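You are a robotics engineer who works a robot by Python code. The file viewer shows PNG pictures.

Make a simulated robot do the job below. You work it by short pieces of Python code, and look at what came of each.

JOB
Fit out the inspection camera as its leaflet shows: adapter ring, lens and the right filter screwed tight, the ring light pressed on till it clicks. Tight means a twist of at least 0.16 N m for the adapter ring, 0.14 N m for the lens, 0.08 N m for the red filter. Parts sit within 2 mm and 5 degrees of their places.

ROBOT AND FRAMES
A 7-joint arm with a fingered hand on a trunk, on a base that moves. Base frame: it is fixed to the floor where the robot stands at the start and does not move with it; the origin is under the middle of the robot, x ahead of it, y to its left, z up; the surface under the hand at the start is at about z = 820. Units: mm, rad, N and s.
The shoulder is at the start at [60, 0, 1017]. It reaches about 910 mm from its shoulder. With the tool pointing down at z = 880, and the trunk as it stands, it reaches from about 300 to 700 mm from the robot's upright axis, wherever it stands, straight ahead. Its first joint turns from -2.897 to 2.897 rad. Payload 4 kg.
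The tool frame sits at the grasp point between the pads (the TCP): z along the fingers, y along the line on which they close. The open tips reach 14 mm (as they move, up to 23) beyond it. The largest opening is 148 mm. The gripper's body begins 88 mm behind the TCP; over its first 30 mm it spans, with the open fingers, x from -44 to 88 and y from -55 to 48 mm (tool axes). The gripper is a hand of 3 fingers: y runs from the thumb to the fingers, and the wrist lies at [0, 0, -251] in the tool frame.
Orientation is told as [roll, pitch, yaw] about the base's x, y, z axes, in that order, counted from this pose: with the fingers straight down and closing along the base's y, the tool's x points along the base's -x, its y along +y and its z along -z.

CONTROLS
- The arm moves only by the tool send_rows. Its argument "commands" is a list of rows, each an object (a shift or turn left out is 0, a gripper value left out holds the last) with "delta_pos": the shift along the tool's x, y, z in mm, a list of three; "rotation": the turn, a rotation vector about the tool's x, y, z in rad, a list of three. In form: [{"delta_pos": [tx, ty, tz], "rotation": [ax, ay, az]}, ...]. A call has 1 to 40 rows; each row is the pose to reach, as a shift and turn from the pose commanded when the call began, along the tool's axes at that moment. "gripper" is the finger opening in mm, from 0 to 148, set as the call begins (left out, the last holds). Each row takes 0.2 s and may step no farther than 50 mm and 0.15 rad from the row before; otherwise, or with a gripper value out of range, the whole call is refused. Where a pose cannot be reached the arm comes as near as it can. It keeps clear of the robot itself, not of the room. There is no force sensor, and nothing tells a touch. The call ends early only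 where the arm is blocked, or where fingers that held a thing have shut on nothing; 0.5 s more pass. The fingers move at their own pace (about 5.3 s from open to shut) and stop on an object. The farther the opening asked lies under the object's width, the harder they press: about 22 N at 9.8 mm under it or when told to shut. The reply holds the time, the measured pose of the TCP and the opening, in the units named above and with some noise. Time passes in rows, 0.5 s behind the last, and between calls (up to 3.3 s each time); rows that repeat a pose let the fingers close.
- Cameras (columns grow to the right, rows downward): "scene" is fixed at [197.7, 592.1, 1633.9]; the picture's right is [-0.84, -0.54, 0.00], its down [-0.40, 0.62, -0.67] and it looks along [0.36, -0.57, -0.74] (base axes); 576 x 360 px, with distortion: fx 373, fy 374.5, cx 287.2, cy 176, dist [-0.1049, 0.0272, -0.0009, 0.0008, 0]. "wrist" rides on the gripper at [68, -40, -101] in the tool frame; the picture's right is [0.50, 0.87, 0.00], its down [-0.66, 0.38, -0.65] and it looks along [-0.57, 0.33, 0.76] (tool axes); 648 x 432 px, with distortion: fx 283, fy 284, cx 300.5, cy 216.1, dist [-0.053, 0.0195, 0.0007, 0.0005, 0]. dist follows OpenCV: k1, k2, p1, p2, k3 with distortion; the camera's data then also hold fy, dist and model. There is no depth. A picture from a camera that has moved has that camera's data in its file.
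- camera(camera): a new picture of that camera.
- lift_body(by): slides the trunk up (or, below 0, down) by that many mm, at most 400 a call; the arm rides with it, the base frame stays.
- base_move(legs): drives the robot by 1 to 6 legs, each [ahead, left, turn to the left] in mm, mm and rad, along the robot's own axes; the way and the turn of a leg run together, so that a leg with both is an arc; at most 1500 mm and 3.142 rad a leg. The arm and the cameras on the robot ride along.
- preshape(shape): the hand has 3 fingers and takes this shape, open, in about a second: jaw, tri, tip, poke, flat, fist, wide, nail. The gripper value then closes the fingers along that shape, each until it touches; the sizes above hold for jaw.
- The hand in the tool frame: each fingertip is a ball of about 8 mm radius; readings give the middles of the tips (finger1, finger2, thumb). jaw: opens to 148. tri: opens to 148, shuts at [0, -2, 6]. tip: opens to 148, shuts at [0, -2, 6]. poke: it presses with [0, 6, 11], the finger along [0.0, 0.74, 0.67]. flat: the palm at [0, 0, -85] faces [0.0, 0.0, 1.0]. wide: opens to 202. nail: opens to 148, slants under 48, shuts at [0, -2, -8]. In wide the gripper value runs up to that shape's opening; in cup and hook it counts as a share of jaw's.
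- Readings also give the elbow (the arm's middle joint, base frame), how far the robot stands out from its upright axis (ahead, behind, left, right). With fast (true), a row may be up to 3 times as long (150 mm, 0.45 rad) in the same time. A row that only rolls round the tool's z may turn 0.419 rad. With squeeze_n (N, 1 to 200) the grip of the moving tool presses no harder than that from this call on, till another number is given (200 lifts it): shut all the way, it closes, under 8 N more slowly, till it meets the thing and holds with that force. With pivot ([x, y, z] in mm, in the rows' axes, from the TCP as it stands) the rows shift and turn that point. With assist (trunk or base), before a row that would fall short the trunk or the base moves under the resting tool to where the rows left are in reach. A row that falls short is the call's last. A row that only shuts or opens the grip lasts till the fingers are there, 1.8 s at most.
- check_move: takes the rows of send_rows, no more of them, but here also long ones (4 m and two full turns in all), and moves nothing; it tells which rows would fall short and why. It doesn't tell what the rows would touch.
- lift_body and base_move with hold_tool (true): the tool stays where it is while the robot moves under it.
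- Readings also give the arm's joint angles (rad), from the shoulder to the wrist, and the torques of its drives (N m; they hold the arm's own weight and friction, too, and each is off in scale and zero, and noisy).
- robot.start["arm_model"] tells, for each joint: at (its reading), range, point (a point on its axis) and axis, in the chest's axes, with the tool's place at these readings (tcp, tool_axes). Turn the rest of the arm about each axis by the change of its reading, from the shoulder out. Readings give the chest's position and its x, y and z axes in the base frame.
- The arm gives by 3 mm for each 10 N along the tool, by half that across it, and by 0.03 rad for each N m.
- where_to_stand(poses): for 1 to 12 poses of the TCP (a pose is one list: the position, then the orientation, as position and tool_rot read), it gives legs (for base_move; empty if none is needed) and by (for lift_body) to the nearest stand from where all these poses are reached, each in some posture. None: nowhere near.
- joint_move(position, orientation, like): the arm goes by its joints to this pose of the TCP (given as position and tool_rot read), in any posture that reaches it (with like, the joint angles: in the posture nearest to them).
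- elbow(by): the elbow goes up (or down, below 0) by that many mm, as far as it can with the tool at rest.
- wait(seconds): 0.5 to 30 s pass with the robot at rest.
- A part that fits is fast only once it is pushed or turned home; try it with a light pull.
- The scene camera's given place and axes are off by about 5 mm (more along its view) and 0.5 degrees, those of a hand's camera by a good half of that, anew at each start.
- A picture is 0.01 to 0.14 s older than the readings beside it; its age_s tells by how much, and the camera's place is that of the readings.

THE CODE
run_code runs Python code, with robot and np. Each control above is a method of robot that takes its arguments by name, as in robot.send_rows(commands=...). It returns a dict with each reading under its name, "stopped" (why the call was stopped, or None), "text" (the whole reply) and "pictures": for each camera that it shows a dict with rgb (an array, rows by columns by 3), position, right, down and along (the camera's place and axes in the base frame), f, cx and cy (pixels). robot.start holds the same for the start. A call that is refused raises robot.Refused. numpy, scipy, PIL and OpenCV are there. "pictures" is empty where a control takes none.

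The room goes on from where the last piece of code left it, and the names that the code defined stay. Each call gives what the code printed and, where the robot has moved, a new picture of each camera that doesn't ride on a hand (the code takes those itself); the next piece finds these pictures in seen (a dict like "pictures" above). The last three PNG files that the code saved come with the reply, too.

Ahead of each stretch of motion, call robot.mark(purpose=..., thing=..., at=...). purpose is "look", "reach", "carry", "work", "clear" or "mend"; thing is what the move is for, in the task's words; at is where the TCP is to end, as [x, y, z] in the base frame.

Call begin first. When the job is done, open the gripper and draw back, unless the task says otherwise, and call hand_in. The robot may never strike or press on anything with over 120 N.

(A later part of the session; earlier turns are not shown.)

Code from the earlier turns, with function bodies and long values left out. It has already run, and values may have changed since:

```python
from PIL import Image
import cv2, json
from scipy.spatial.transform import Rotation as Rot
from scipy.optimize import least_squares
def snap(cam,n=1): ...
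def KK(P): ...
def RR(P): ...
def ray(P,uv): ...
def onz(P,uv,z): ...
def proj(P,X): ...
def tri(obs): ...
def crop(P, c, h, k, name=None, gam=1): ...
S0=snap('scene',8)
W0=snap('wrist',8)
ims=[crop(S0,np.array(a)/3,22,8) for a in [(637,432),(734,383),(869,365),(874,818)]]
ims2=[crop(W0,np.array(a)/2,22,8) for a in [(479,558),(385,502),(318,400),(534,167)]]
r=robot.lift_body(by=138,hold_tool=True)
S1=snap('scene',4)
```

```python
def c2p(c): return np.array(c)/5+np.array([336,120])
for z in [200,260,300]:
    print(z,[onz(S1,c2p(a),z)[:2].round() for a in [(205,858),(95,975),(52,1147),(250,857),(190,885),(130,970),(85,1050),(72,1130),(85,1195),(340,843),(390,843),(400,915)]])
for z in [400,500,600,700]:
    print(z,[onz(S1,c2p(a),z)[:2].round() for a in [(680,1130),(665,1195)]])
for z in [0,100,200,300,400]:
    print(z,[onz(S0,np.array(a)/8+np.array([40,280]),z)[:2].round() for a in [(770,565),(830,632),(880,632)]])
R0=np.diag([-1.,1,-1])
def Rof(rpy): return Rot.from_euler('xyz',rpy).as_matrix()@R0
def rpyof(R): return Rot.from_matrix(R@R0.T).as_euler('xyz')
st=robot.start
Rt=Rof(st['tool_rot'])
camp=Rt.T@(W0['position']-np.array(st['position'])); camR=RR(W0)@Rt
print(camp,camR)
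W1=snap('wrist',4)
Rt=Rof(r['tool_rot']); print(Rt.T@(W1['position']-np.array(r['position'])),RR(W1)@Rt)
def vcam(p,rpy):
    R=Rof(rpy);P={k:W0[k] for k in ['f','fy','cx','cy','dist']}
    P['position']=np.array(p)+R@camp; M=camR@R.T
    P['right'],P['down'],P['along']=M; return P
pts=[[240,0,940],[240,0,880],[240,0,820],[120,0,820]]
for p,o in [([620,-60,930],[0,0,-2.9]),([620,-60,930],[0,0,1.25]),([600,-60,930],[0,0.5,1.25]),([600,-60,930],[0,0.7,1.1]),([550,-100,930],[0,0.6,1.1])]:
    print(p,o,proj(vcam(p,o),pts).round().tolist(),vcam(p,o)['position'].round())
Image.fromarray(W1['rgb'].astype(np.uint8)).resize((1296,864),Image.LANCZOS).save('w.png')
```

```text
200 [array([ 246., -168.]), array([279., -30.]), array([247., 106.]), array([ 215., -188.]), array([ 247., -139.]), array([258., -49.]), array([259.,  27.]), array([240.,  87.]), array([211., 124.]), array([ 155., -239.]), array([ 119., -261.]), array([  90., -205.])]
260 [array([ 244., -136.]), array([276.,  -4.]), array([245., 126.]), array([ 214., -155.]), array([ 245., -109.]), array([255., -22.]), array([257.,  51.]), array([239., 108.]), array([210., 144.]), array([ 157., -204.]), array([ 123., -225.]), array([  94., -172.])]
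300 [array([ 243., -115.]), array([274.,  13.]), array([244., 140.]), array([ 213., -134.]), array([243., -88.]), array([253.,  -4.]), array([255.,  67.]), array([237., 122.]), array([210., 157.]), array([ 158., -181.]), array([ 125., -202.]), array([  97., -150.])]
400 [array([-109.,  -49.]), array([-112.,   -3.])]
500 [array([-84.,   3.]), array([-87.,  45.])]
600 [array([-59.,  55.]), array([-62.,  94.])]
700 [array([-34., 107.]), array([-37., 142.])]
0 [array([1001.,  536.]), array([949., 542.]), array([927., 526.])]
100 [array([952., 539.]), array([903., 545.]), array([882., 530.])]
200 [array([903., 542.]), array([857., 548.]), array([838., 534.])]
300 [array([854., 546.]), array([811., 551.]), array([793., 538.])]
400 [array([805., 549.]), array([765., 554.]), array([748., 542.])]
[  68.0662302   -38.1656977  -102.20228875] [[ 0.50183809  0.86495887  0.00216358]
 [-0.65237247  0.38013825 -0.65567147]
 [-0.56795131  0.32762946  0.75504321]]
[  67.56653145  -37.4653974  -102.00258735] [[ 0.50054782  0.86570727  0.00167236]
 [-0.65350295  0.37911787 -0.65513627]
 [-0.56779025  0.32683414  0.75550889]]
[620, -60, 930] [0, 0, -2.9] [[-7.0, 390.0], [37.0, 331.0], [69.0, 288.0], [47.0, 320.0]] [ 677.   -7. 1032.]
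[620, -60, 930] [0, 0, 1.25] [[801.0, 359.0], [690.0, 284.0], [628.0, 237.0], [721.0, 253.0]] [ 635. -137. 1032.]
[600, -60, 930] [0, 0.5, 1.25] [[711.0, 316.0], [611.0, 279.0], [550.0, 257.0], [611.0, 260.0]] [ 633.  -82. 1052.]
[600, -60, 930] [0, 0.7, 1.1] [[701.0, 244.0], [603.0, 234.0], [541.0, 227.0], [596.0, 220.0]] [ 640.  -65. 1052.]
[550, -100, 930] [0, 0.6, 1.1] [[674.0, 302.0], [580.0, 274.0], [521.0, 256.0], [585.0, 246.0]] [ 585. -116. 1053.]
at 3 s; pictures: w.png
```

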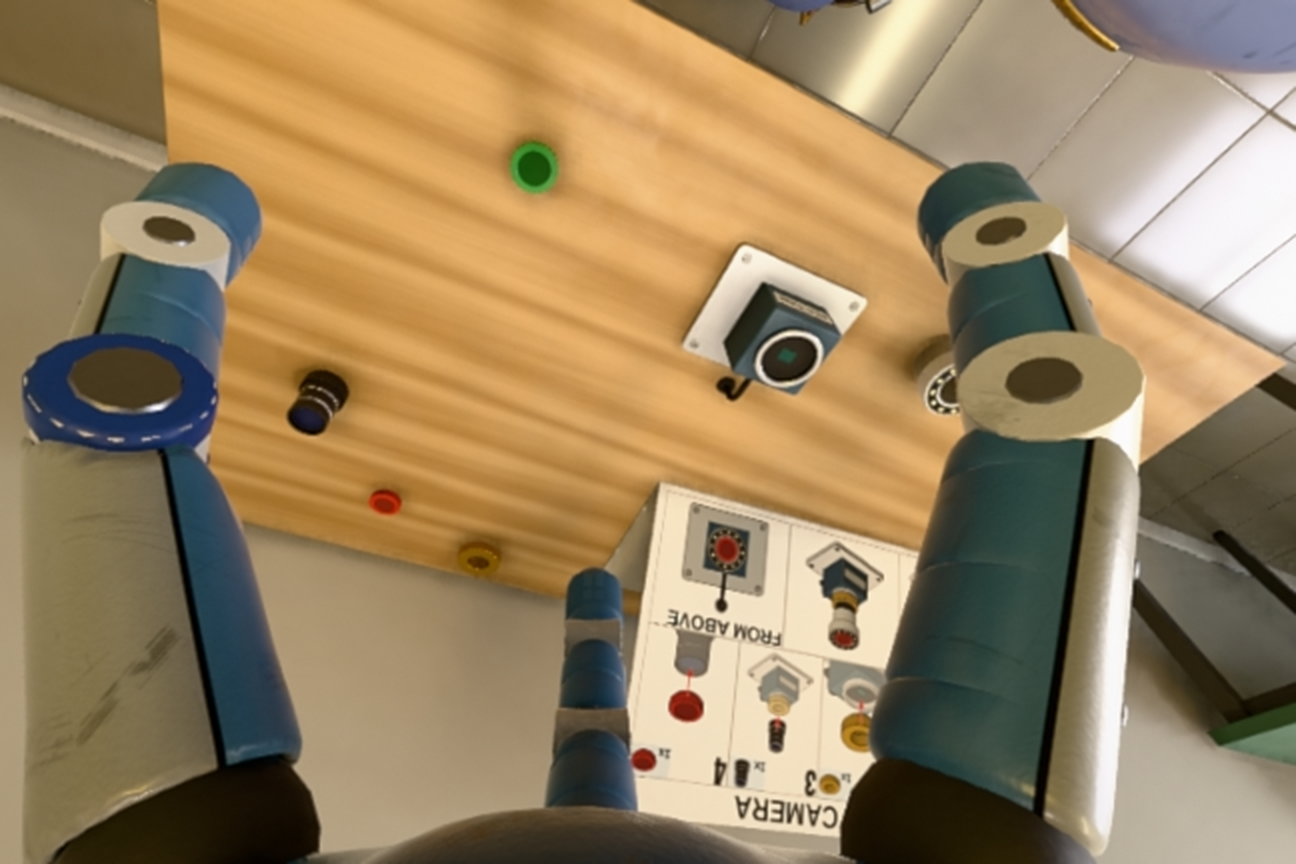

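```python
def shifted(P,d):
    Q=dict(P);Q['position']=P['position']+np.array(d);return Q
W0s=shifted(W0,[0,0,137.8]);S0s=shifted(S0,[0,0,137.8])
print('emblem end',tri([(W0s,np.array([612,103])/5+[360,-10]),(W1,np.array([1118,47])/2-.25)]))
def c0(c): return np.array(c)/6+np.array([336,180])
for n,a,b in [('scratch',(810,765),(808,795)),('scr2',(393,560),(408,607)),('side seam',(480,822),(497,855)),('emblem',(303,508),(315,570)),('ring bolt',(598,462),(597,524))]:
    print(n,tri([(S0s,c0(a)),(S1,c2p(b))]))
for y in [170,180,190]:
    for a in [(560,1035),(700,1130),(800,1190),(700,1000)]:
        d=ray(S1,c2p(a)); print(y,a,(S1['position']+d*(y-S1['position'][1])/d[1]).round())
crop(W1,(580,20),(68,30),10,'c.png',0.8)
```

```text
emblem end (array([230.7705811 ,  63.30136284, 932.70712863]), [array([ 0.2, -0.5]), array([-0.4,  0.7])])
scratch (array([ 26.0889921 ,  97.51245796, 980.22105996]), [array([0.2, 0.2]), array([-0.2, -0.2])])
scr2 (array([193.22718282, 104.92878128, 988.39817659]), [array([0.2, 0.1]), array([-0.2, -0.1])])
side seam (array([122.49174188, 166.11014858, 947.91989942]), [array([0.4, 0.3]), array([-0.5, -0.4])])
emblem (array([234.90473428,  72.34771035, 940.31317983]), [array([0., 0.]), array([-0., -0.])])
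ring bolt (array([136.75532688,  13.24976961, 979.03140656]), [array([0.3, 0.2]), array([-0.4, -0.2])])
170 (560, 1035) [ 59. 170. 847.]
170 (700, 1130) [-10. 170. 830.]
170 (800, 1190) [-56. 170. 824.]
170 (700, 1000) [ 29. 170. 926.]
180 (560, 1035) [ 62. 180. 866.]
180 (700, 1130) [ -5. 180. 849.]
180 (800, 1190) [-50. 180. 843.]
180 (700, 1000) [ 33. 180. 943.]
190 (560, 1035) [ 66. 190. 884.]
190 (700, 1130) [  0. 190. 868.]
190 (800, 1190) [-44. 190. 862.]
190 (700, 1000) [ 37. 190. 959.]
at 3 s; pictures: c.png
```

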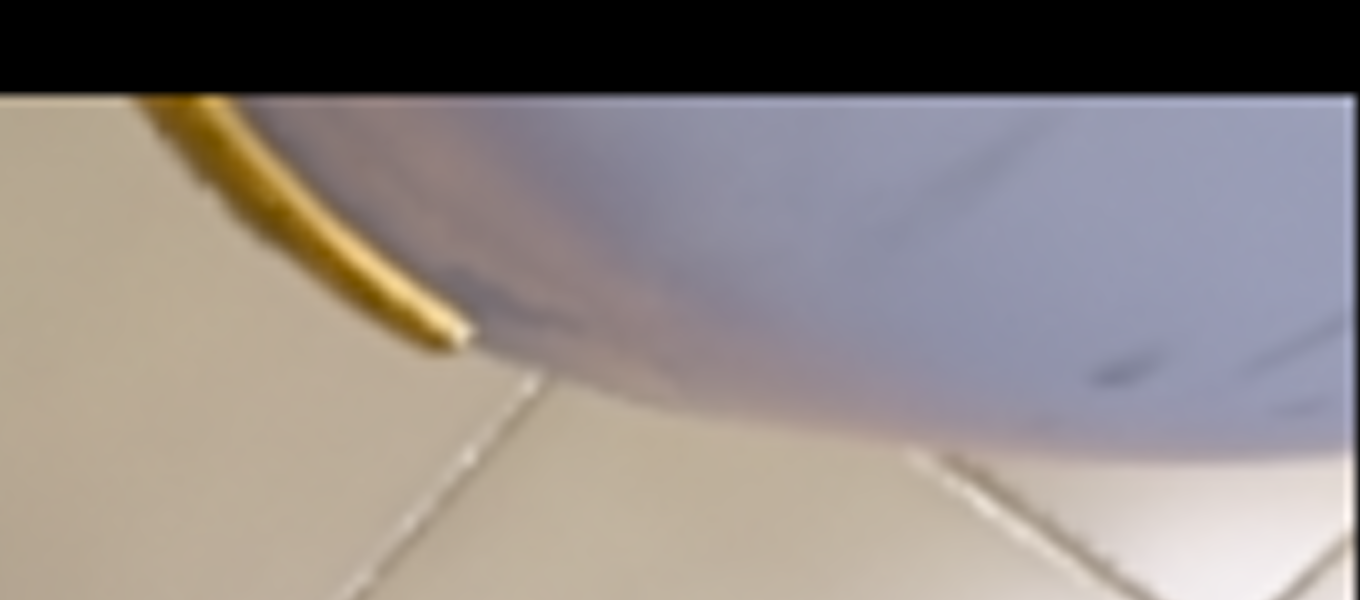

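```python
CP=np.array([390.0,-119.0,1135.5]); CE=np.array([0.001,0.002,-0.001])   # tracked commanded pose (rpy, yaw unwrapped)
LOG=[]; last=r
def mkrows(poses):
    Rc=Rof(CE); rows=[]; prev=np.zeros(3)
    for p,e in poses:
        rv=Rot.from_matrix(Rc.T@Rof(e)).as_rotvec(); a=np.linalg.norm(rv)
        if a>1e-6:
            c=[rv/a*(a+2*np.pi*k) for k in(-1,0,1)]; rv=min(c,key=lambda v:np.linalg.norm(v-prev))
        prev=rv
        rows.append({'delta_pos':(Rc.T@(np.array(p)-CP)).tolist(),'rotation':rv.tolist()})
    return rows
def ease(n,a=0.25):
    t=np.arange(1,n+1)/n; v=1/(1-a)
    return np.where(t<a,v*t*t/(2*a),np.where(t>1-a,1-v*(1-t)**2/(2*a),v*(t-a/2)))
def path(p,e,n,via=(),a=0.25):
    pts=[CP]+[np.array(v,float) for v in via]+[np.array(p,float)]; out=[]
    for s in ease(n,a):
        q=list(pts)
        while len(q)>1: q=[q[i]*(1-s)+q[i+1]*s for i in range(len(q)-1)]
        out.append((q[0],CE*(1-s)+np.array(e,float)*s))
    return out
def show(r):
    print('t',r['time'],'pos',r['position'],'rot',r['tool_rot'],'open',r['opening'],'stop',r['stopped'],'| cmd',CP.round(1),CE.round(3))
    print('   q',r['joint angles'],'tq',r['joint torques'],'tips',r['fingertips'],'chest',r['chest position'])
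def send(poses,quiet=False,**kw):
    global CP,CE,last
    r=robot.send_rows(commands=mkrows(poses),**kw)
    CP=np.array(poses[-1][0],float);CE=np.array(poses[-1][1],float);last=r
    LOG.append((CP.copy(),CE.copy(),r))
    if not quiet or r['stopped']: show(r)
    if r['stopped']: print(r['text'])
    return r
def big(P,name='w.png',k=2): Image.fromarray(np.clip(P['rgb'],0,255).astype(np.uint8)).resize((P['rgb'].shape[1]*k,P['rgb'].shape[0]*k),Image.LANCZOS).save(name)
ps=path([630,-40,900],[0,0,-3.55],18,via=[[590,-60,1080]])
print(robot.check_move(commands=mkrows(ps))['text'])
print(proj(vcam([630,-40,900],[0,0,-3.55]),pts+[[457,84,879],[447,-140,828]]).round().tolist())
```

```text
every row is in reach
fingertips at the last pose, as now bent (base frame): [[679.0, -105.0, 895.0], [549.0, -49.0, 895.0], [663.0, 36.0, 895.0]]
[[233.0, 459.0], [240.0, 405.0], [246.0, 362.0], [247.0, 388.0], [139.0, 325.0], [371.0, 299.0]]
at 3 s; pictures: scene
```

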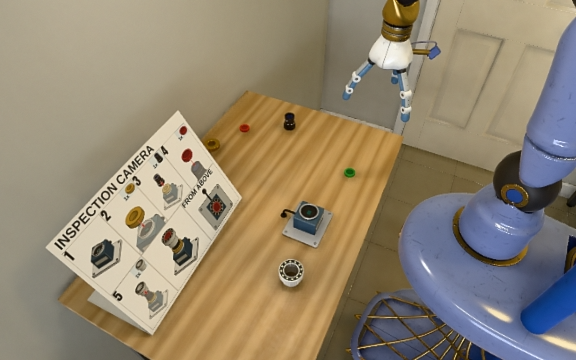

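```python
robot.mark(purpose='look',thing='gap between trunk and table, on the way to the adapter ring',at=[630,-40,905])
try:
    send(path([630,-40,905],[0,0,-3.65],18,via=[[590,-60,1080]]))
except robot.Refused as e:
    print('refused',e)
    send(path([630,-40,905],[0,0,-3.65],29,via=[[590,-60,1080]],a=0.14))
W2=snap('wrist',6); big(W2); W2['r']=last
```

```text
refused row 4 steps farther than a row can; nothing moved
t 8.7 pos [629.9, -39.6, 905.6] rot [-0.002, -0.001, 2.632] open 147.9 stop None | cmd [630. -40. 905.] [ 0.    0.   -3.65]
   q [-0.244, 1.011, -0.55, 1.292, 0.562, 0.991, 1.676] tq [-0.72, -19.5, -3.57, -4.96, -0.05, -0.04, -0.1] tips [[71.1, 41.0, 5.5], [-71.1, 41.4, 6.5], [0.1, -82.3, 6.3]] chest [-0.2, 0.5, 1155.4]
at 9 s; pictures: scene, w.png
```

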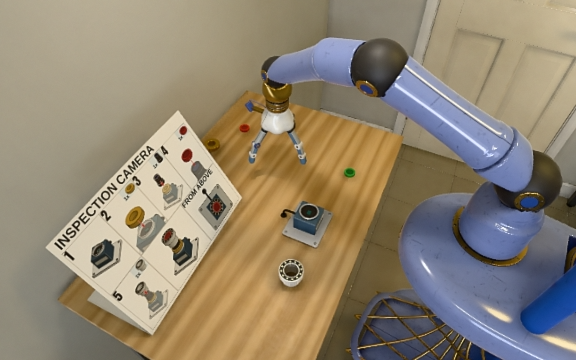

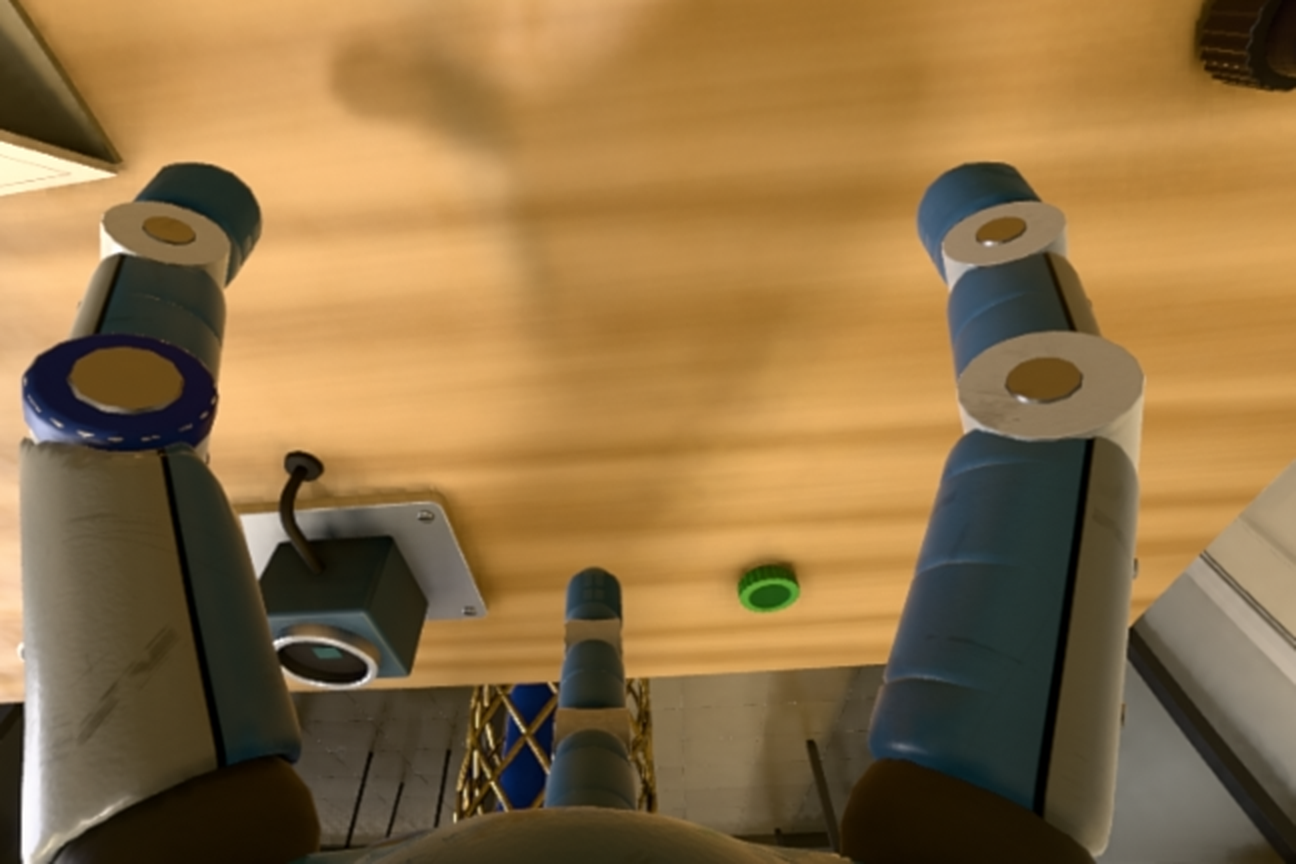

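```python
def circ(c,r,n=72):
    t=np.linspace(0,2*np.pi,n); return np.c_[c[0]+r*np.cos(t),c[1]+r*np.sin(t),np.full(n,c[2])]
def overlay(P,c,h,k,curves,name=None,gam=1):
    if np.isscalar(h): h=(h,h)
    im=np.ascontiguousarray(crop(P,c,h,k,None,gam))
    cols=[(255,0,0),(0,255,0),(0,160,255),(255,0,255),(255,255,0),(0,255,255)]
    for i,X in enumerate(curves):
        uv=(proj(P,np.atleast_2d(X))-np.array(c)+np.array(h))*k
        for u in uv: cv2.circle(im,(int(round(u[0])),int(round(u[1]))),1 if len(uv)>5 else 3,cols[i%6],-1)
    if name: Image.fromarray(im).save(name)
    return im
overlay(S1,(420,315),(80,45),9,[circ([0,0,265],275),circ([0,0,500],120),circ([0,0,600],110),circ([-90,0,500],130),circ([-90,0,600],120)],'c.png',0.8)
overlay(W2,(280,385),(90,47),8,[circ([0,0,800],106),circ([-90,0,800],118),circ([60,0,860],178),circ([60,0,880],178)],'c2.png',0.7)
print([onz(W2,np.array(a)/2-.25,820).round() for a in [(300,692),(470,685),(650,676),(885,665)]])
crop(W2,(180,300),(75,55),9,'c3.png',0.7)
```

```text
[array([287., 182., 820.]), array([306.,  51., 820.]), array([323., -78., 820.]), array([ 340., -240.,  820.])]
at 9 s; pictures: c.png, c2.png, c3.png
```

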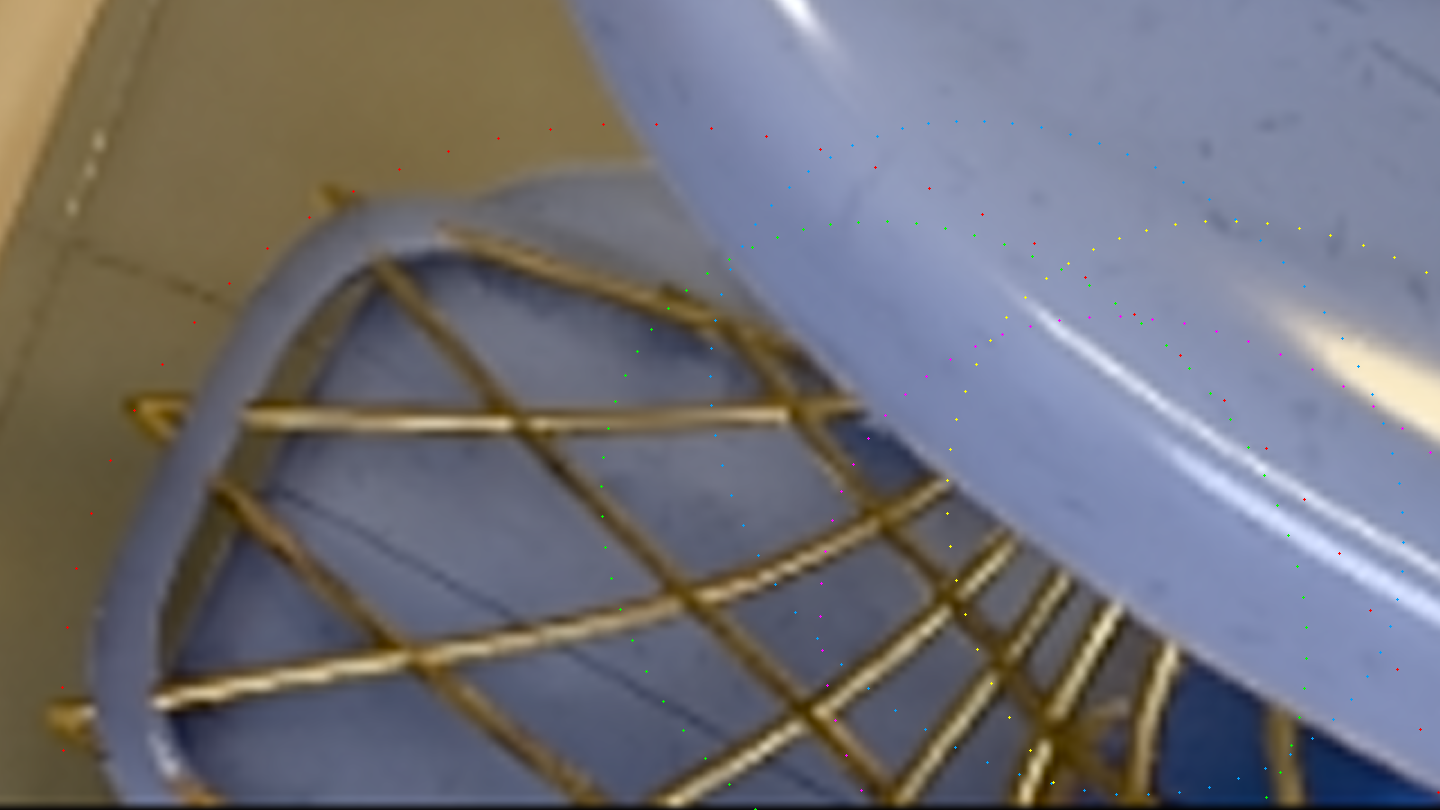

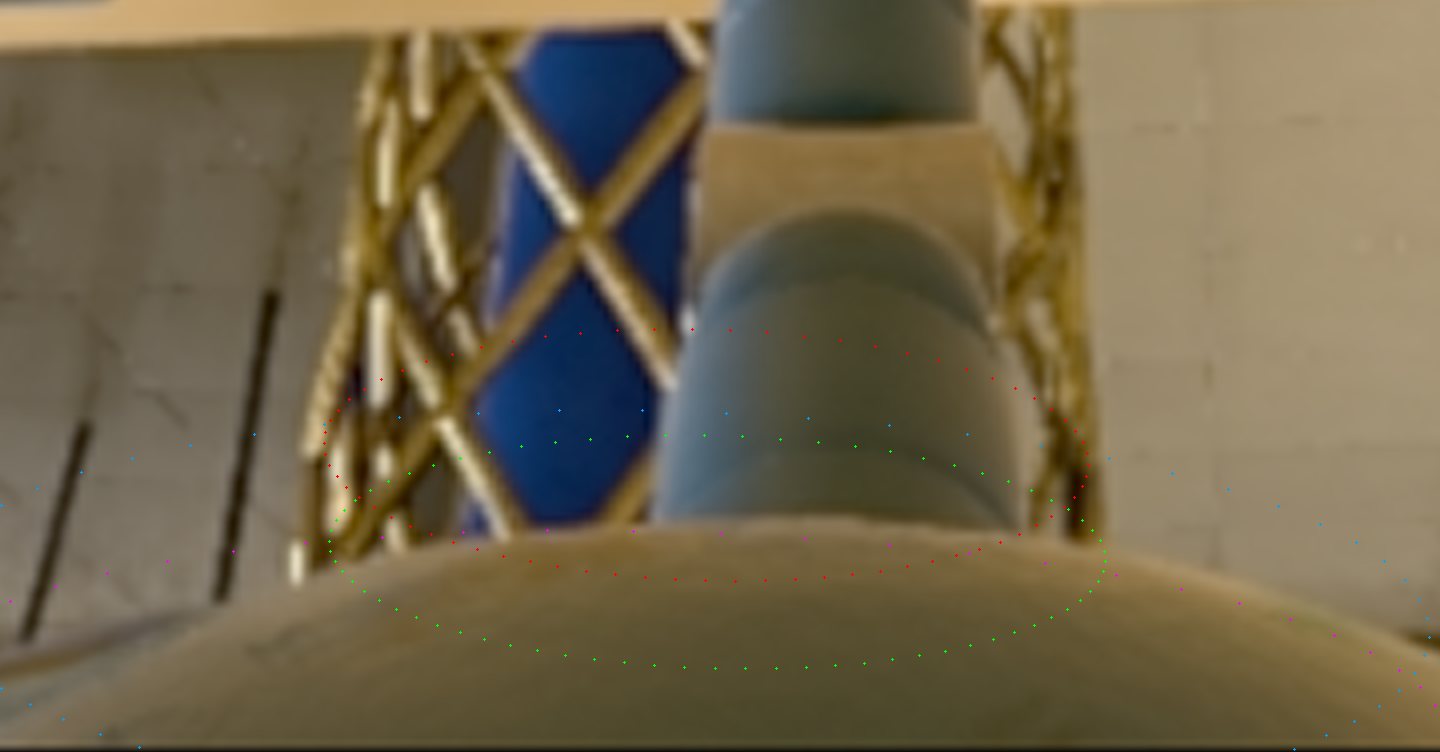

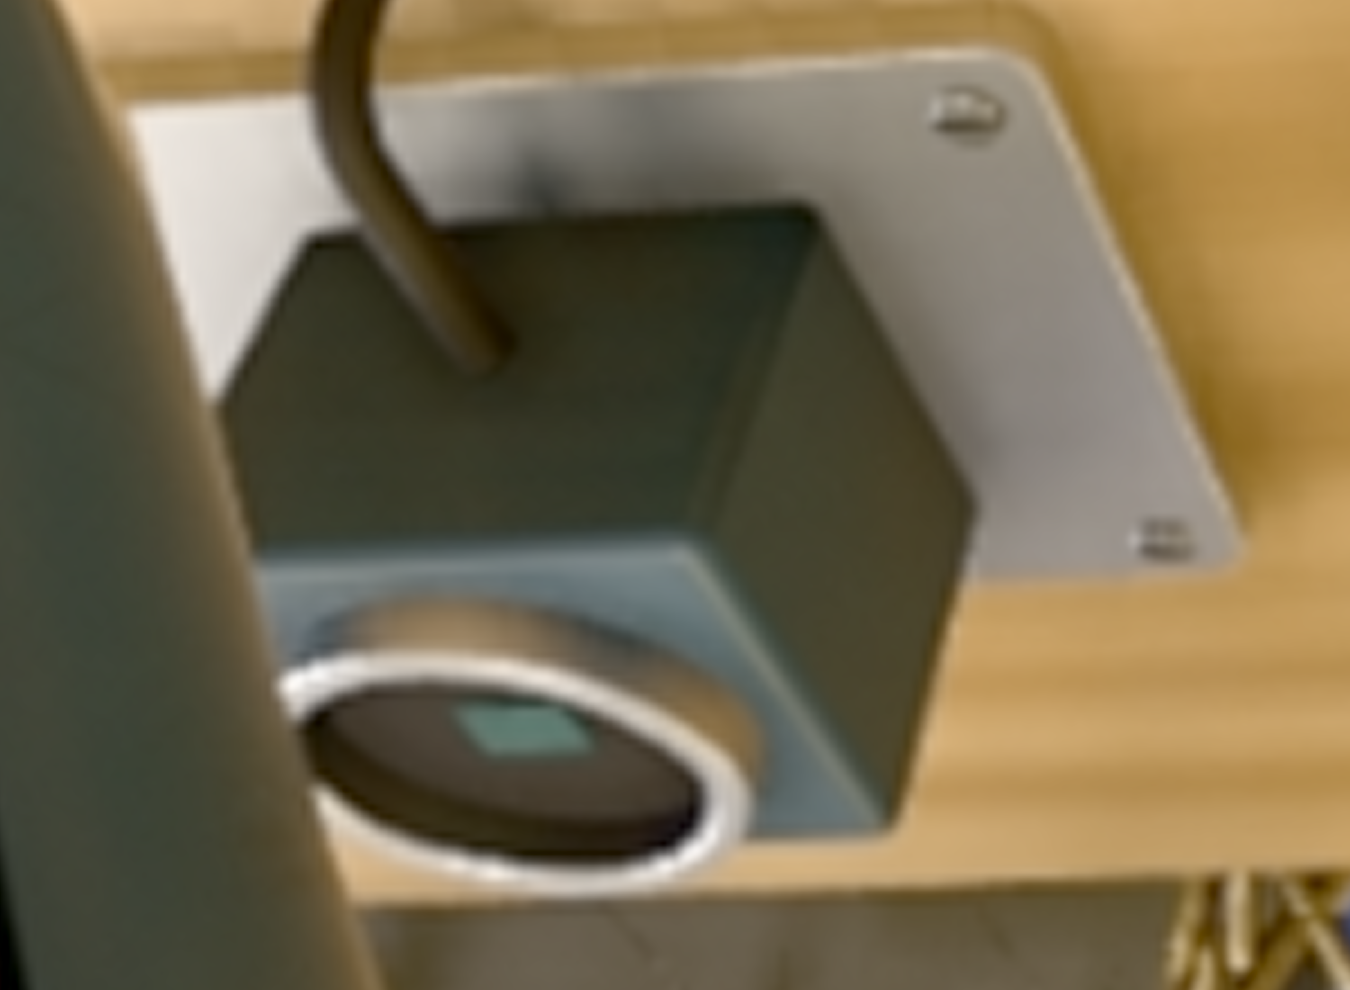

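```python
Rt=Rof(last['tool_rot']); print(Rt.T@(W2['position']-np.array(last['position'])),RR(W2)@Rt)
W0['r']=robot.start; W1['r']=r
def basemove(leg,hold=False):
    global CP,CE,last
    b0=np.array(last['robot x, y, heading'])
    r=robot.base_move(legs=[leg],hold_tool=hold) if hold else robot.base_move(legs=[leg])
    b1=np.array(r['robot x, y, heading'])
    if not hold:
        Rz=Rot.from_euler('z',b1[2]-b0[2]).as_matrix()
        CP=Rz@(CP-[b0[0],b0[1],0])+[b1[0],b1[1],0]; CE=CE+[0,0,b1[2]-b0[2]]
    last=r; show(r); print('base',b1); return r
robot.mark(purpose='reach',thing='adapter ring',at=[800,-100,905])
basemove([170,-60,0])
W3=snap('wrist',6); big(W3); W3['r']=last
Rt=Rof(last['tool_rot']); print(Rt.T@(W3['position']-np.array(last['position'])),RR(W3)@Rt)
```

```text
[  68.93454204  -40.04448503 -102.38910163] [[ 0.50208768  0.86481564  0.00136512]
 [-0.65488581  0.38123833 -0.65251966]
 [-0.56482965  0.32672808  0.75777056]]
t 10.7 pos [799.4, -100.2, 905.8] rot [-0.002, -0.001, 2.63] open 147.9 stop None | cmd [801. -99. 905.] [ 0.    0.   -3.65]
   q [-0.244, 1.011, -0.552, 1.292, 0.56, 0.991, 1.676] tq [-0.49, -20.14, -3.61, -4.57, -0.01, -0.16, -0.05] tips [[71.1, 41.0, 5.5], [-71.1, 41.4, 6.5], [0.1, -82.3, 6.3]] chest [169.8, -60.1, 1154.8]
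base [171.5 -58.9   0. ]
[  68.09727907  -40.10177057 -102.58815029] [[ 0.50251193  0.86456972  0.0009801 ]
 [-0.65432196  0.38105058 -0.65319463]
 [-0.56510577  0.32759679  0.75718942]]
at 11 s; pictures: scene, w.png
```

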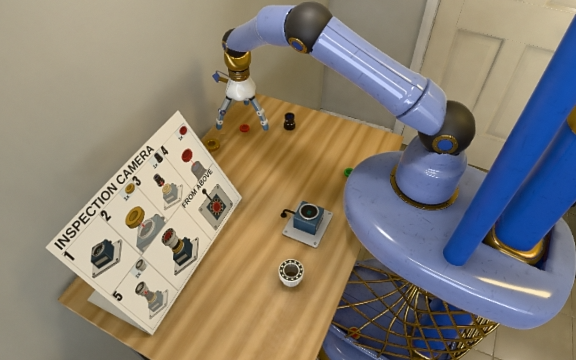

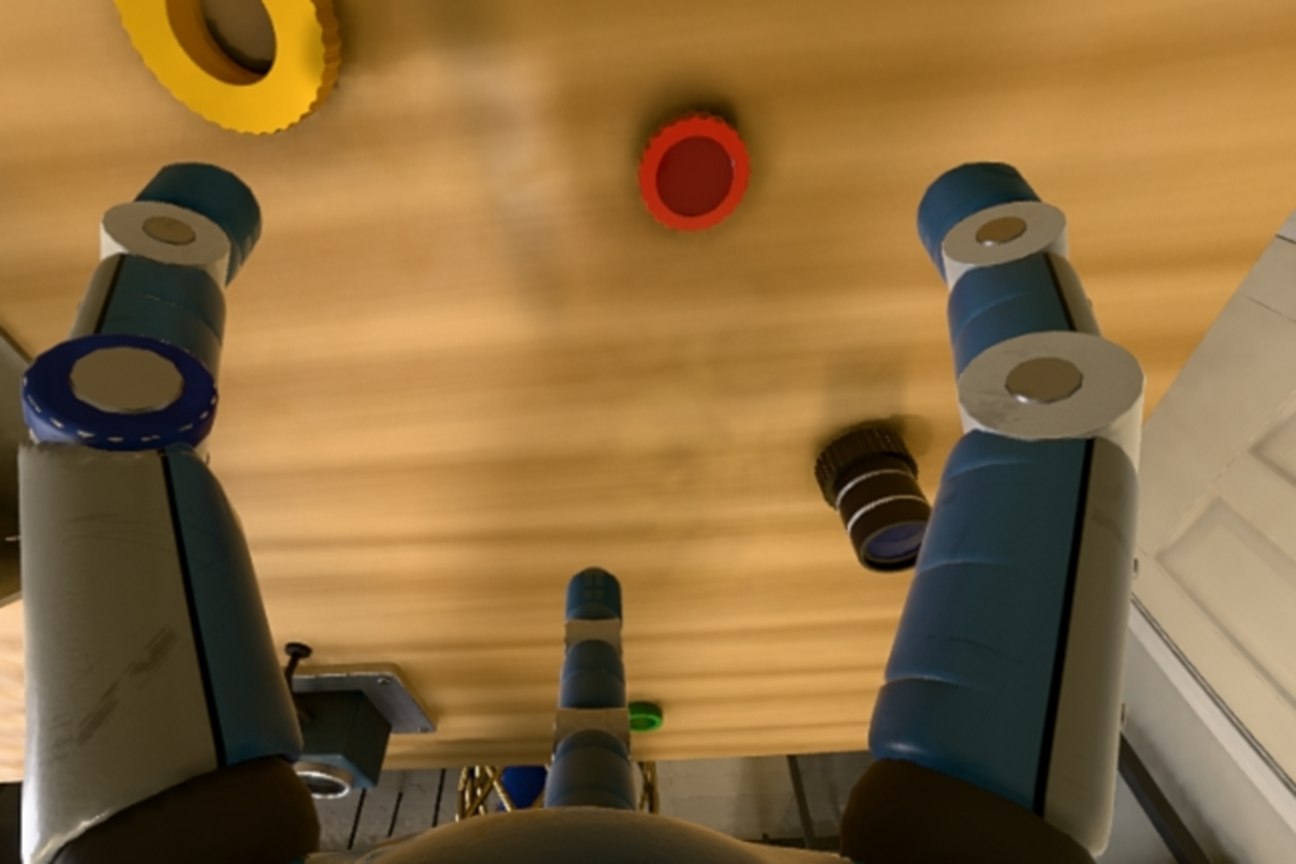

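```python
for P in [W0,W1,W2,W3]: print(P['position'],P['along'],P['right'],P['r']['position'],P['r']['tool_rot'])
crop(W3,(115,35),(65,40),10,'c.png',0.8)
Image.fromarray(np.hstack([crop(W3,(347,86),40,9,None,0.8),crop(W3,(437,248),45,8,None,0.5)])).save('c2.png')
Image.fromarray(np.hstack([crop(W2,(384,294),20,18,None,0.8),crop(W2,(618,25),30,12,None,0.5)])).save('c3.png')
```

```text
[ 322.6 -156.8 1238.6] [ 0.5668  0.3278 -0.7558] [-5.010e-01  8.654e-01 -3.000e-04] [390.5, -118.6, 1136.3] [0.001, 0.002, -0.001]
[ 322.3 -156.8 1237. ] [ 0.5666  0.327  -0.7564] [-4.997e-01  8.662e-01  2.000e-04] [389.7, -119.3, 1134.9] [0.001, 0.002, -0.001]
[ 709.6  -38.5 1008. ] [-0.6524 -0.008  -0.7579] [ 0.0164 -0.9999 -0.0036] [629.9, -39.6, 905.6] [-0.002, -0.001, 2.632]
[ 878.4  -98.8 1008.4] [-0.653  -0.0073 -0.7573] [ 0.0149 -0.9999 -0.0032] [799.4, -100.2, 905.8] [-0.002, -0.001, 2.63]
at 11 s; pictures: c.png, c2.png, c3.png
```

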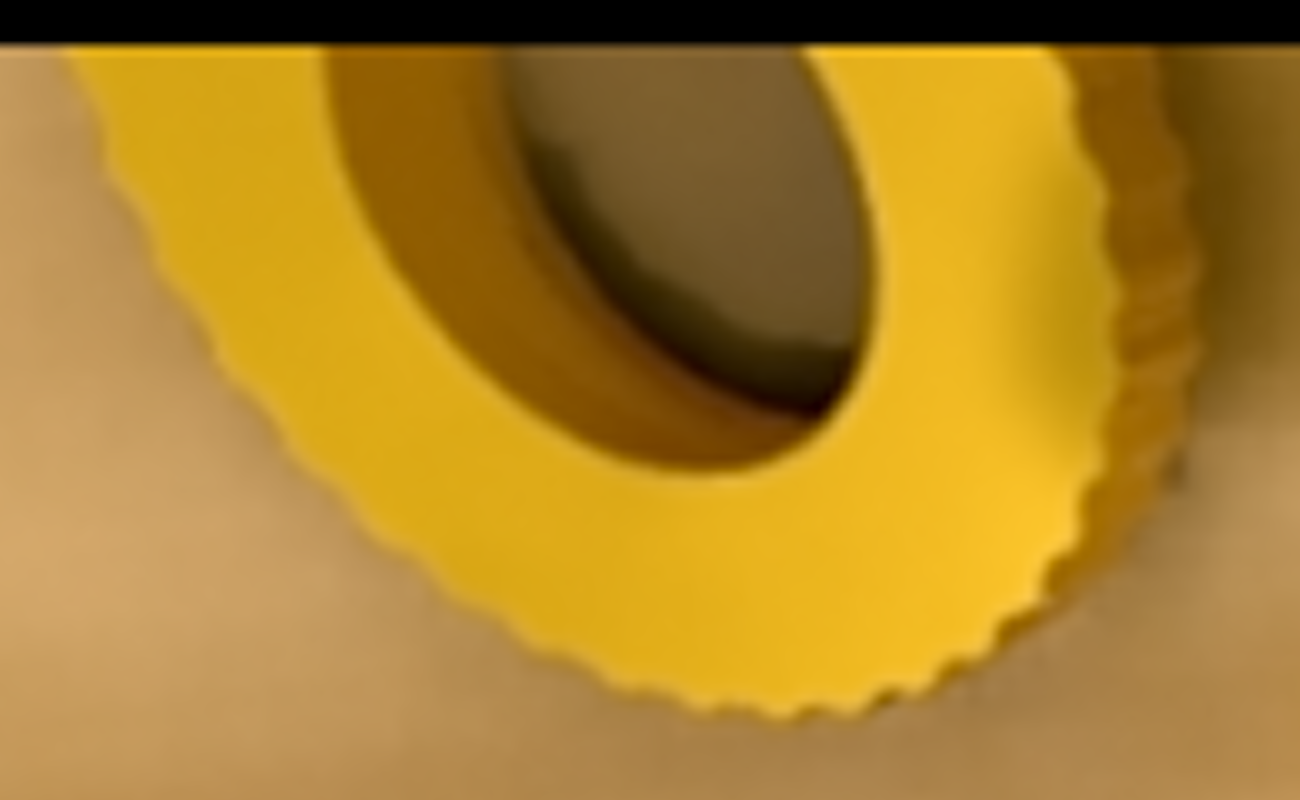

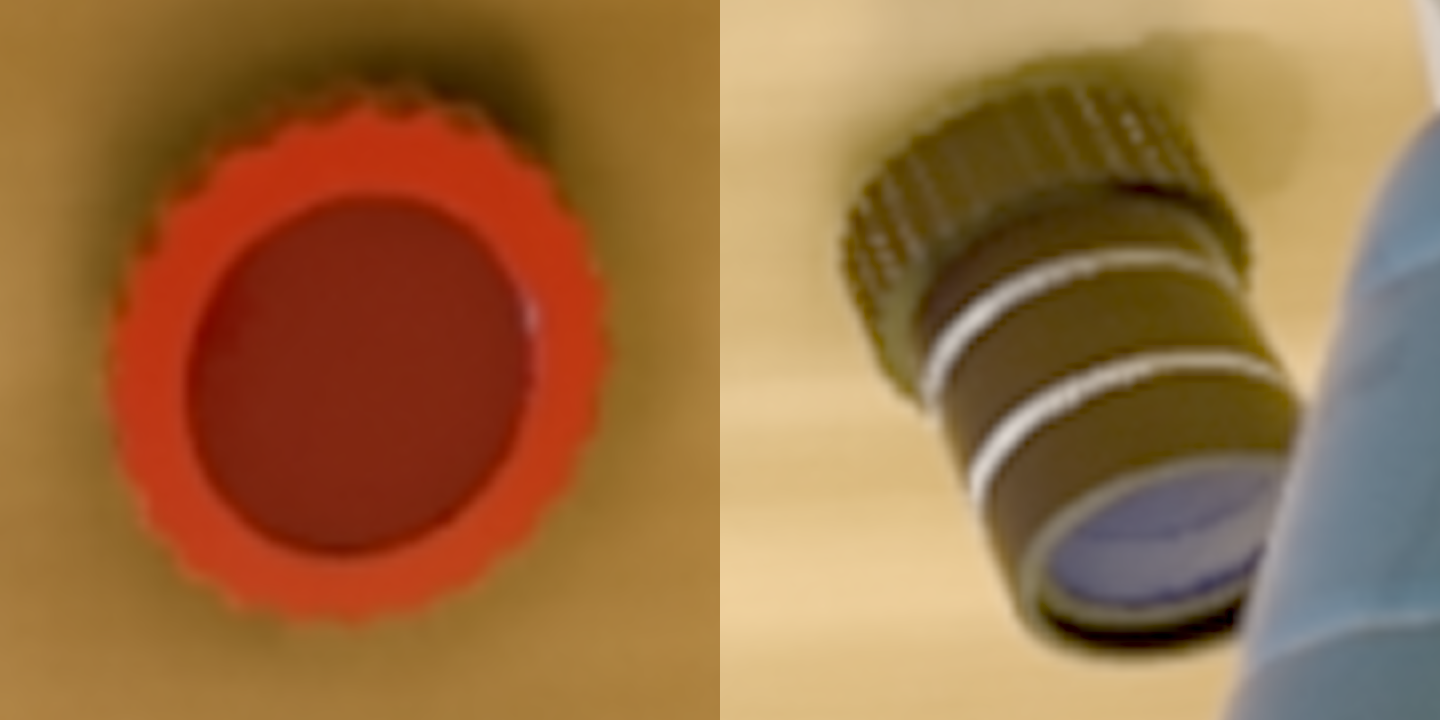

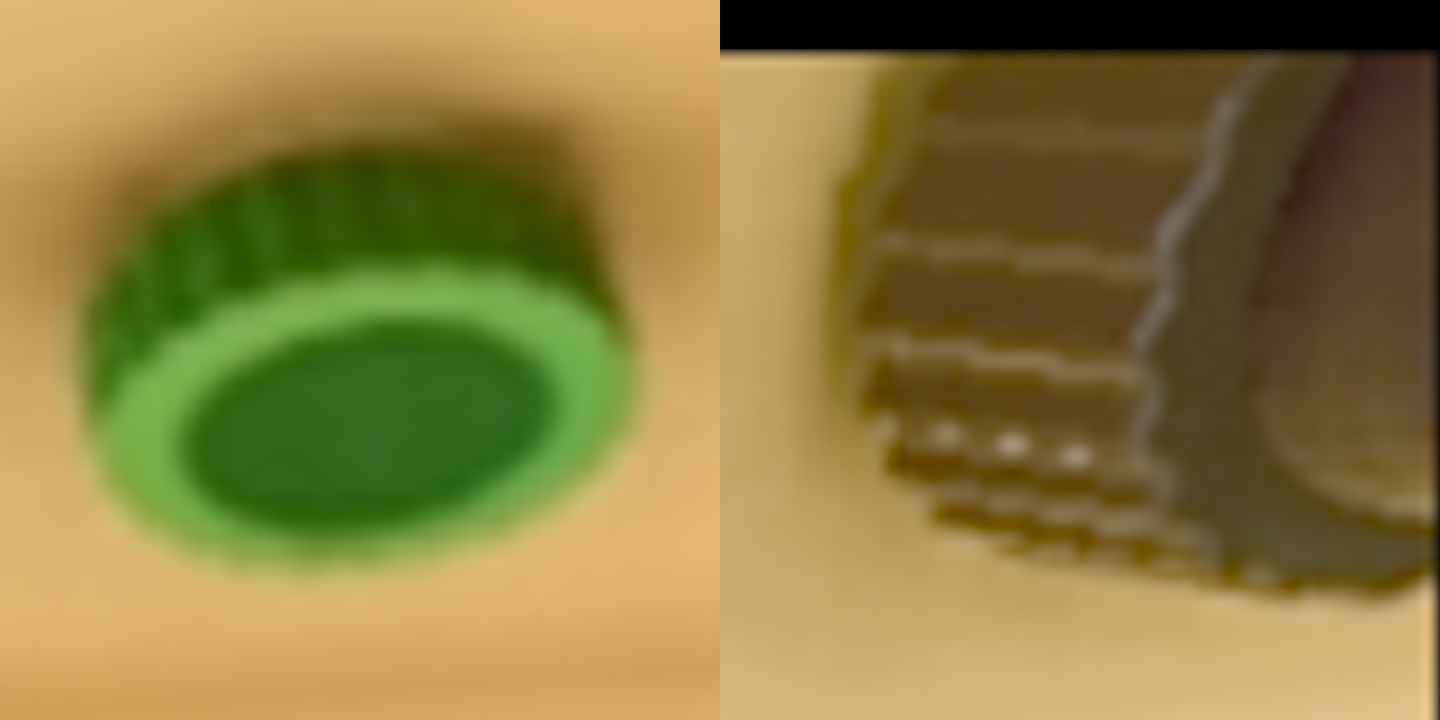

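```python
from scipy.ndimage import map_coordinates, gaussian_filter
def edges(P,c,r,sign,w=3.0,wt=(1,1,1),arc=None,n=60,thr=6):
    """edge points round the projected circle; sign>0: brighter outside"""
    t=np.linspace(0,2*np.pi,n,endpoint=False)
    X=np.c_[c[0]+r*np.cos(t),c[1]+r*np.sin(t),np.full(n,c[2])]
    uv=proj(P,X); T=np.roll(uv,-1,0)-np.roll(uv,1,0); N=np.c_[T[:,1],-T[:,0]]; N/=np.linalg.norm(N,axis=1)[:,None]
    cc=uv.mean(0); N*=np.sign(((uv-cc)*N).sum(1))[:,None]
    g=gaussian_filter(P['rgb']@np.array(wt,float)/np.abs(wt).sum(),0.5); out=[]; s=np.arange(-w,w+.01,.1)
    for u,nn in zip(uv,N):
        if not(3<u[0]<g.shape[1]-4 and 3<u[1]<g.shape[0]-4): continue
        if arc is not None and not arc(u,nn): continue
        q=u+s[:,None]*nn; v=map_coordinates(g,[q[:,1],q[:,0]],order=3,mode='nearest'); d=np.gradient(v,s)
        d=np.abs(d) if sign==0 else d*sign; i=d.argmax()
        if 0<i<len(s)-1 and d[i]>thr: out.append(q[i])
    return np.array(out)
def fitc(P,uv,z,r=None):
    X=onz(P,np.array(uv,float),z)[:,:2]
    f=lambda p:np.linalg.norm(X-p[:2],axis=1)-(p[2] if r is None else r)
    s=least_squares(f,[*X.mean(0),15],loss='soft_l1',f_scale=.2); return np.r_[s.x[:2],z],(s.x[2] if r is None else r),np.std(s.fun)
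def track(P,c,r,sign,w=3,**kw):
    c=np.array(c,float)
    for ww in [w,min(w,2),min(w,1.5)]:
        e=edges(P,c,r,sign,ww,**kw); c,r2,sd=fitc(P,e,c[2]); r=r2
    print('  circle',c.round(2),round(r,2),round(sd,2),len(e)); return e
PICS={'S0':S0,'W0':W0,'W1':W1,'W2':W2,'W3':W3}
CO=[];PO=[]
def uvc(c,h,k,p): return np.array(c)-np.array(h)+np.array(p)/k
for n,p in dict(A=(561,263),B=(416,559),C=(123,441),sens=(355,250)).items(): PO.append(('S0',n,uvc((308,222),35,10,p)))
for n,p in dict(A=(243,115),B=(620,283),D=(58,414),sens=(384,455)).items(): PO.append(('W0',n,uvc((388,162),50,7,p)))
for n,p in dict(D=(967,113),A=(1163,540)).items(): PO.append(('W2',n,uvc((180,300),(75,55),9,p)))
def addc(pic,name,uv0,z,r,sign,**kw):
    P=PICS[pic]; print(pic,name,end=''); CO.append((pic,name,track(P,onz(P,np.array(uv0,float),z),r,sign,**kw)))
addc('S0','mount_in',uvc((308,222),35,10,(357,239)),879,22,1,w=1.5)
addc('W0','mount_in',uvc((388,162),50,7,(392,464)),879,22,1,w=2)
addc('W1','mount_in',uvc((388,162),50,7,(392,468)),879,22,1,w=2)
addc('W2','mount_in',uvc((180,300),(75,55),9,(505,778)),879,22,1,w=3,arc=lambda u,n:u[0]>143)
addc('S0','green_in',(349.2,171.2),830,12,1,w=1.2,wt=(0,1,0),thr=2)
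addc('W0','green_in',(266.9,83.6),830,12,1,w=1.5,wt=(0,1,0))
addc('W1','green_in',(266.9,83.6),830,12,1,w=1.5,wt=(0,1,0))
addc('W2','green_in',uvc((384,294),20,18,(372,428)),830,12,1,w=1.5,wt=(0,1,0))
addc('W3','red_in',uvc((347,86),40,9,(362,375)),830,12,1,w=3,wt=(1,0,0))
addc('W0','red_in',uvc((192.5,251),22,8,(177,181)),830,12,1,w=1.2,wt=(1,0,0),thr=3)
addc('W1','red_in',uvc((192.5,251),22,8,(177,183)),830,12,1,w=1.2,wt=(1,0,0),thr=3)
c,rr,_=fitc(W3,[uvc((115,35),(65,40),10,p) for p in [(325,70),(375,240),(520,405),(700,474),(850,385),(878,260),(815,60)]],836);print(c,rr)
addc('W3','ad_in',proj(W3,c),836,rr,1,w=2)
addc('W0','ad_in',uvc((239.5,279),22,8,(170,190)),836,13,1,w=1.5,thr=2)
addc('W1','ad_in',uvc((239.5,279),22,8,(170,193)),836,13,1,w=1.5,thr=2)
addc('S0','ad_in',uvc((637/3,144),22,8,(166,167)),836,13,1,w=1.5,thr=2)
addc('W3','ad_out',proj(W3,c),836,25.5,-1,w=3,wt=(1,1,-2))
```

```text
S0 mount_in  circle [459.02  83.62 879.  ] 20.54 0.3 60
W0 mount_in  circle [457.1   84.81 879.  ] 20.92 0.19 60
W1 mount_in  circle [456.31  84.04 879.  ] 20.89 0.22 60
W2 mount_in  circle [450.97  91.06 879.  ] 20.97 0.24 47
S0 green_in  circle [ 448.17 -142.03  830.  ] 12.19 1.03 59
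W0 green_in  circle [ 445.17 -139.7   830.  ] 11.42 0.09 60
W1 green_in  circle [ 444.16 -139.93  830.  ] 11.36 0.1 60
W2 green_in  circle [ 438.72 -135.61  830.  ] 11.55 0.22 60
W3 red_in  circle [ 826.56 -126.95  830.  ] 11.73 0.09 60
W0 red_in  circle [ 836.34 -131.59  830.  ] 11.57 1.03 55
W1 red_in  circle [ 834.42 -132.6   830.  ] 11.57 0.7 60
[864.52802567  -1.63767317 836.        ] 13.27332754447783
W3 ad_in  circle [864.47  -1.57 836.  ] 13.26 0.04 35
W0 ad_in  circle [870.41  -8.03 836.  ] 12.4 0.34 60
W1 ad_in  circle [868.25  -9.08 836.  ] 12.32 0.54 60
S0 ad_in  circle [867.74  -8.18 836.  ] 12.49 0.39 60
W3 ad_out  circle [864.65  -1.74 836.  ] 25.16 0.19 33
at 11 s; pictures: none, as the robot has not moved
```

```python
camp0=np.array([68.3,-39.5,-101.6])
camR0=Rot.from_matrix([RR(P)@Rof(P['r']['tool_rot']) for P in [W0,W1,W2,W3]]).mean().as_matrix()
def handpose(P):
    Ra=Rof(P['r']['tool_rot']); Rb=RR(P).T@camR0
    R=Rot.from_matrix([Ra,Rb]).mean().as_matrix()
    return 0.5*(np.array(P['r']['position'])+P['position']-R@camp0),R
def mk(P,pos,M):
    Q=dict(P);Q['position']=pos;Q['right'],Q['down'],Q['along']=M;return Q
def rv(v): return Rot.from_rotvec(v).as_matrix()
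CAL=np.zeros(12)
def corr(P,cal=None,d=np.zeros(6)):
    cal=CAL if cal is None else cal
    if 'r' not in P: return mk(P,P['position']+cal[6:9],rv(cal[9:12]/1e3)@RR(P))
    if 'hp' not in P: P['hp']=handpose(P)
    p,R=P['hp']; R=rv(d[3:]/1e3)@R; p=p+d[:3]
    Q=mk(P,p+R@(camp0+cal[:3]),rv(cal[3:6]/1e3)@camR0@R.T); Q['hand']=(p,R); return Q
def toolcam(P,cal=None):
    cal=CAL if cal is None else cal
    return mk(P,camp0+cal[:3],rv(cal[3:6]/1e3)@camR0)
def nrm(P,uv):
    x=cv2.undistortPointsIter(np.array(uv,float).reshape(-1,1,2),KK(P),P['dist'],None,None,(3,50,1e-9)).reshape(-1,2); return np.c_[x,np.ones(len(x))]
EXTRA=[]
def BA(verbose=True):
    global CAL,SOL,CQ
    pn=sorted({o[1] for o in PO}); cn=sorted({o[1] for o in CO}); wn=sorted({o[0] for o in PO+CO if o[0][0]=='W'})
    x0=list(CAL)+[0]*6*len(wn)
    for n in pn:
        ob=[(PICS[o[0]],o[2]) for o in PO if o[1]==n]; x0+=list(tri(ob)[0] if len(ob)>1 else onz(*ob[0],826))
    for n in cn:
        o=[o for o in CO if o[1]==n][-1]; c,r_,_=fitc(PICS[o[0]],o[2],Z0[n]); x0+=[*c,r_]
    x0=np.array(x0,float); i0=12+6*len(wn); i1=i0+3*len(pn)
    NP=[nrm(PICS[o[0]],o[2]) for o in PO]; NC=[nrm(PICS[o[0]],o[2]) for o in CO]
    def unpack(x):
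        Q={n:corr(PICS[n],x[:12],x[12+6*i:18+6*i]) for i,n in enumerate(wn)}
        for n in PICS:
            if n[0]=='S': Q[n]=corr(PICS[n],x[:12])
        S={n:x[i0+3*i:i0+3*i+3] for i,n in enumerate(pn)}; S.update({n:x[i1+4*i:i1+4*i+4] for i,n in enumerate(cn)})
        return Q,S
    def f(x,rep=False):
        Q,S=unpack(x); M={n:np.array([q['right'],q['down'],q['along']]) for n,q in Q.items()}
        res=[x[:3]/2.5,x[3:6]/5,x[6:9]/5,x[9:12]/8,(x[12:i0].reshape(-1,6)/[.5,.5,.5,1.2,1.2,1.2]).ravel(),(x[i0:]-x0[i0:])/30]
        for o,nn in zip(PO,NP):
            y=M[o[0]]@(S[o[1]]-Q[o[0]]['position']); e=(y[:2]/y[2]-nn[0,:2])*Q[o[0]]['f']; res.append(e/0.35)
            if rep: print(o[0],o[1],e.round(2),end='; ')
        for o,nn in zip(CO,NC):
            q=Q[o[0]];c=S[o[1]];d=nn@M[o[0]];X=q['position']+d*((c[2]-q['position'][2])/d[:,2])[:,None]
            v=X[:,:2]-c[:2];l=np.linalg.norm(v,axis=1); dep=(c[:3]-q['position'])@q['along']
            e=(l-c[3])*q['f']/dep*np.sqrt(-d[:,2]/np.linalg.norm(d,axis=1)); res.append(e/(0.13*np.sqrt(len(e))))
            if rep: print(o[0],o[1],round(np.sqrt((e**2).mean()),2),end='; ')
        for g in EXTRA: res.append(np.atleast_1d(g(x[:12],Q,S)))
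        return np.concatenate(res)
    s=least_squares(f,x0); CAL=s.x[:12]; CQ,SOL=unpack(s.x); sd=np.sqrt(np.diag(np.linalg.inv(s.jac.T@s.jac)))
    if verbose: f(s.x,True); print()
    print('cal',CAL.round(2),sd[:12].round(2))
    for i,n in enumerate(wn): print(n,s.x[12+6*i:18+6*i].round(2))
    for i,n in enumerate(pn): print(n,SOL[n].round(2),sd[i0+3*i:i0+3*i+3].round(2))
    for i,n in enumerate(cn): print(n,SOL[n].round(2),sd[i1+4*i:i1+4*i+4].round(2))
np.set_printoptions(suppress=True,linewidth=160)
Z0=dict(mount_in=879,green_in=830,red_in=830,ad_in=836,ad_out=836)
CO=[o for o in CO if (o[0],o[1]) not in [('S0','green_in')]]
EXTRA=[lambda c,Q,S:(S['ad_in'][:3]-S['ad_out'][:3])/0.1, lambda c,Q,S:(S['red_in'][2:]-S['green_in'][2:])/0.1, lambda c,Q,S:np.array([S[k][2]-S['A'][2] for k in 'BCD'])/0.1, lambda c,Q,S:(S['sens'][:2]-S['mount_in'][:2])/0.2]
BA()
T=toolcam(W3)
overlay(T,(300,200),(290,130),2.5,[[t] for t in last['fingertips']],'c.png',0.8)
```

```text
S0 A [0.15 0.19]; S0 B [0.05 0.08]; S0 C [-0. -0.]; S0 sens [-0.02  0.1 ]; W0 A [0.1  0.13]; W0 B [-0.05  0.02]; W0 D [-0.06  0.14]; W0 sens [0.06 0.04]; W2 D [0.01 0.11]; W2 A [ 0.13 -0.13]; S0 mount_in 0.14; W0 mount_in 0.14; W1 mount_in 0.14; W2 mount_in 0.17; W0 green_in 0.08; W1 green_in 0.11; W2 green_in 0.15; W3 red_in 0.16; W0 red_in 0.38; W1 red_in 0.28; W3 ad_in 0.14; W0 ad_in 0.23; W1 ad_in 0.3; S0 ad_in 0.14; W3 ad_out 0.38; 
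cal [ 0.26  2.16  0.91  1.99 -3.42 -3.62 -3.58  2.74  3.07  0.69 -1.12 -2.2 ] [0.89 1.2  2.32 1.89 2.93 2.58 3.05 3.85 4.09 3.91 3.55 3.91]
W0 [-0.24 -0.11 -0.25 -0.38  0.65 -0.46]
W1 [ 0.27  0.15  0.03  0.27 -0.4   0.17]
W2 [-0.08 -0.12  0.35 -0.09  0.43  0.09]
W3 [ 0.09  0.06 -0.16 -0.12 -0.05  0.13]
A [420.61  30.12 830.69] [0.67 0.74 2.58]
B [408.01 131.12 830.69] [0.89 1.15 2.58]
C [489.81 140.67 830.69] [1.26 1.37 2.58]
D [502.07  39.55 830.68] [0.64 0.68 2.58]
sens [454.75  85.86 875.43] [0.64 0.81 2.62]
ad_in [863.52  -6.83 837.93  12.85] [0.94 1.1  2.55 0.11]
ad_out [863.57  -6.89 837.89  24.45] [0.94 1.1  2.55 0.17]
green_in [ 441.91 -136.69  833.83   11.33] [0.52 0.51 2.5  0.09]
mount_in [454.75  85.89 880.98  20.71] [0.62 0.79 2.49 0.13]
red_in [ 826.76 -129.15  833.85   11.37] [0.79 0.96 2.51 0.08]
at 11 s; pictures: c.png
```

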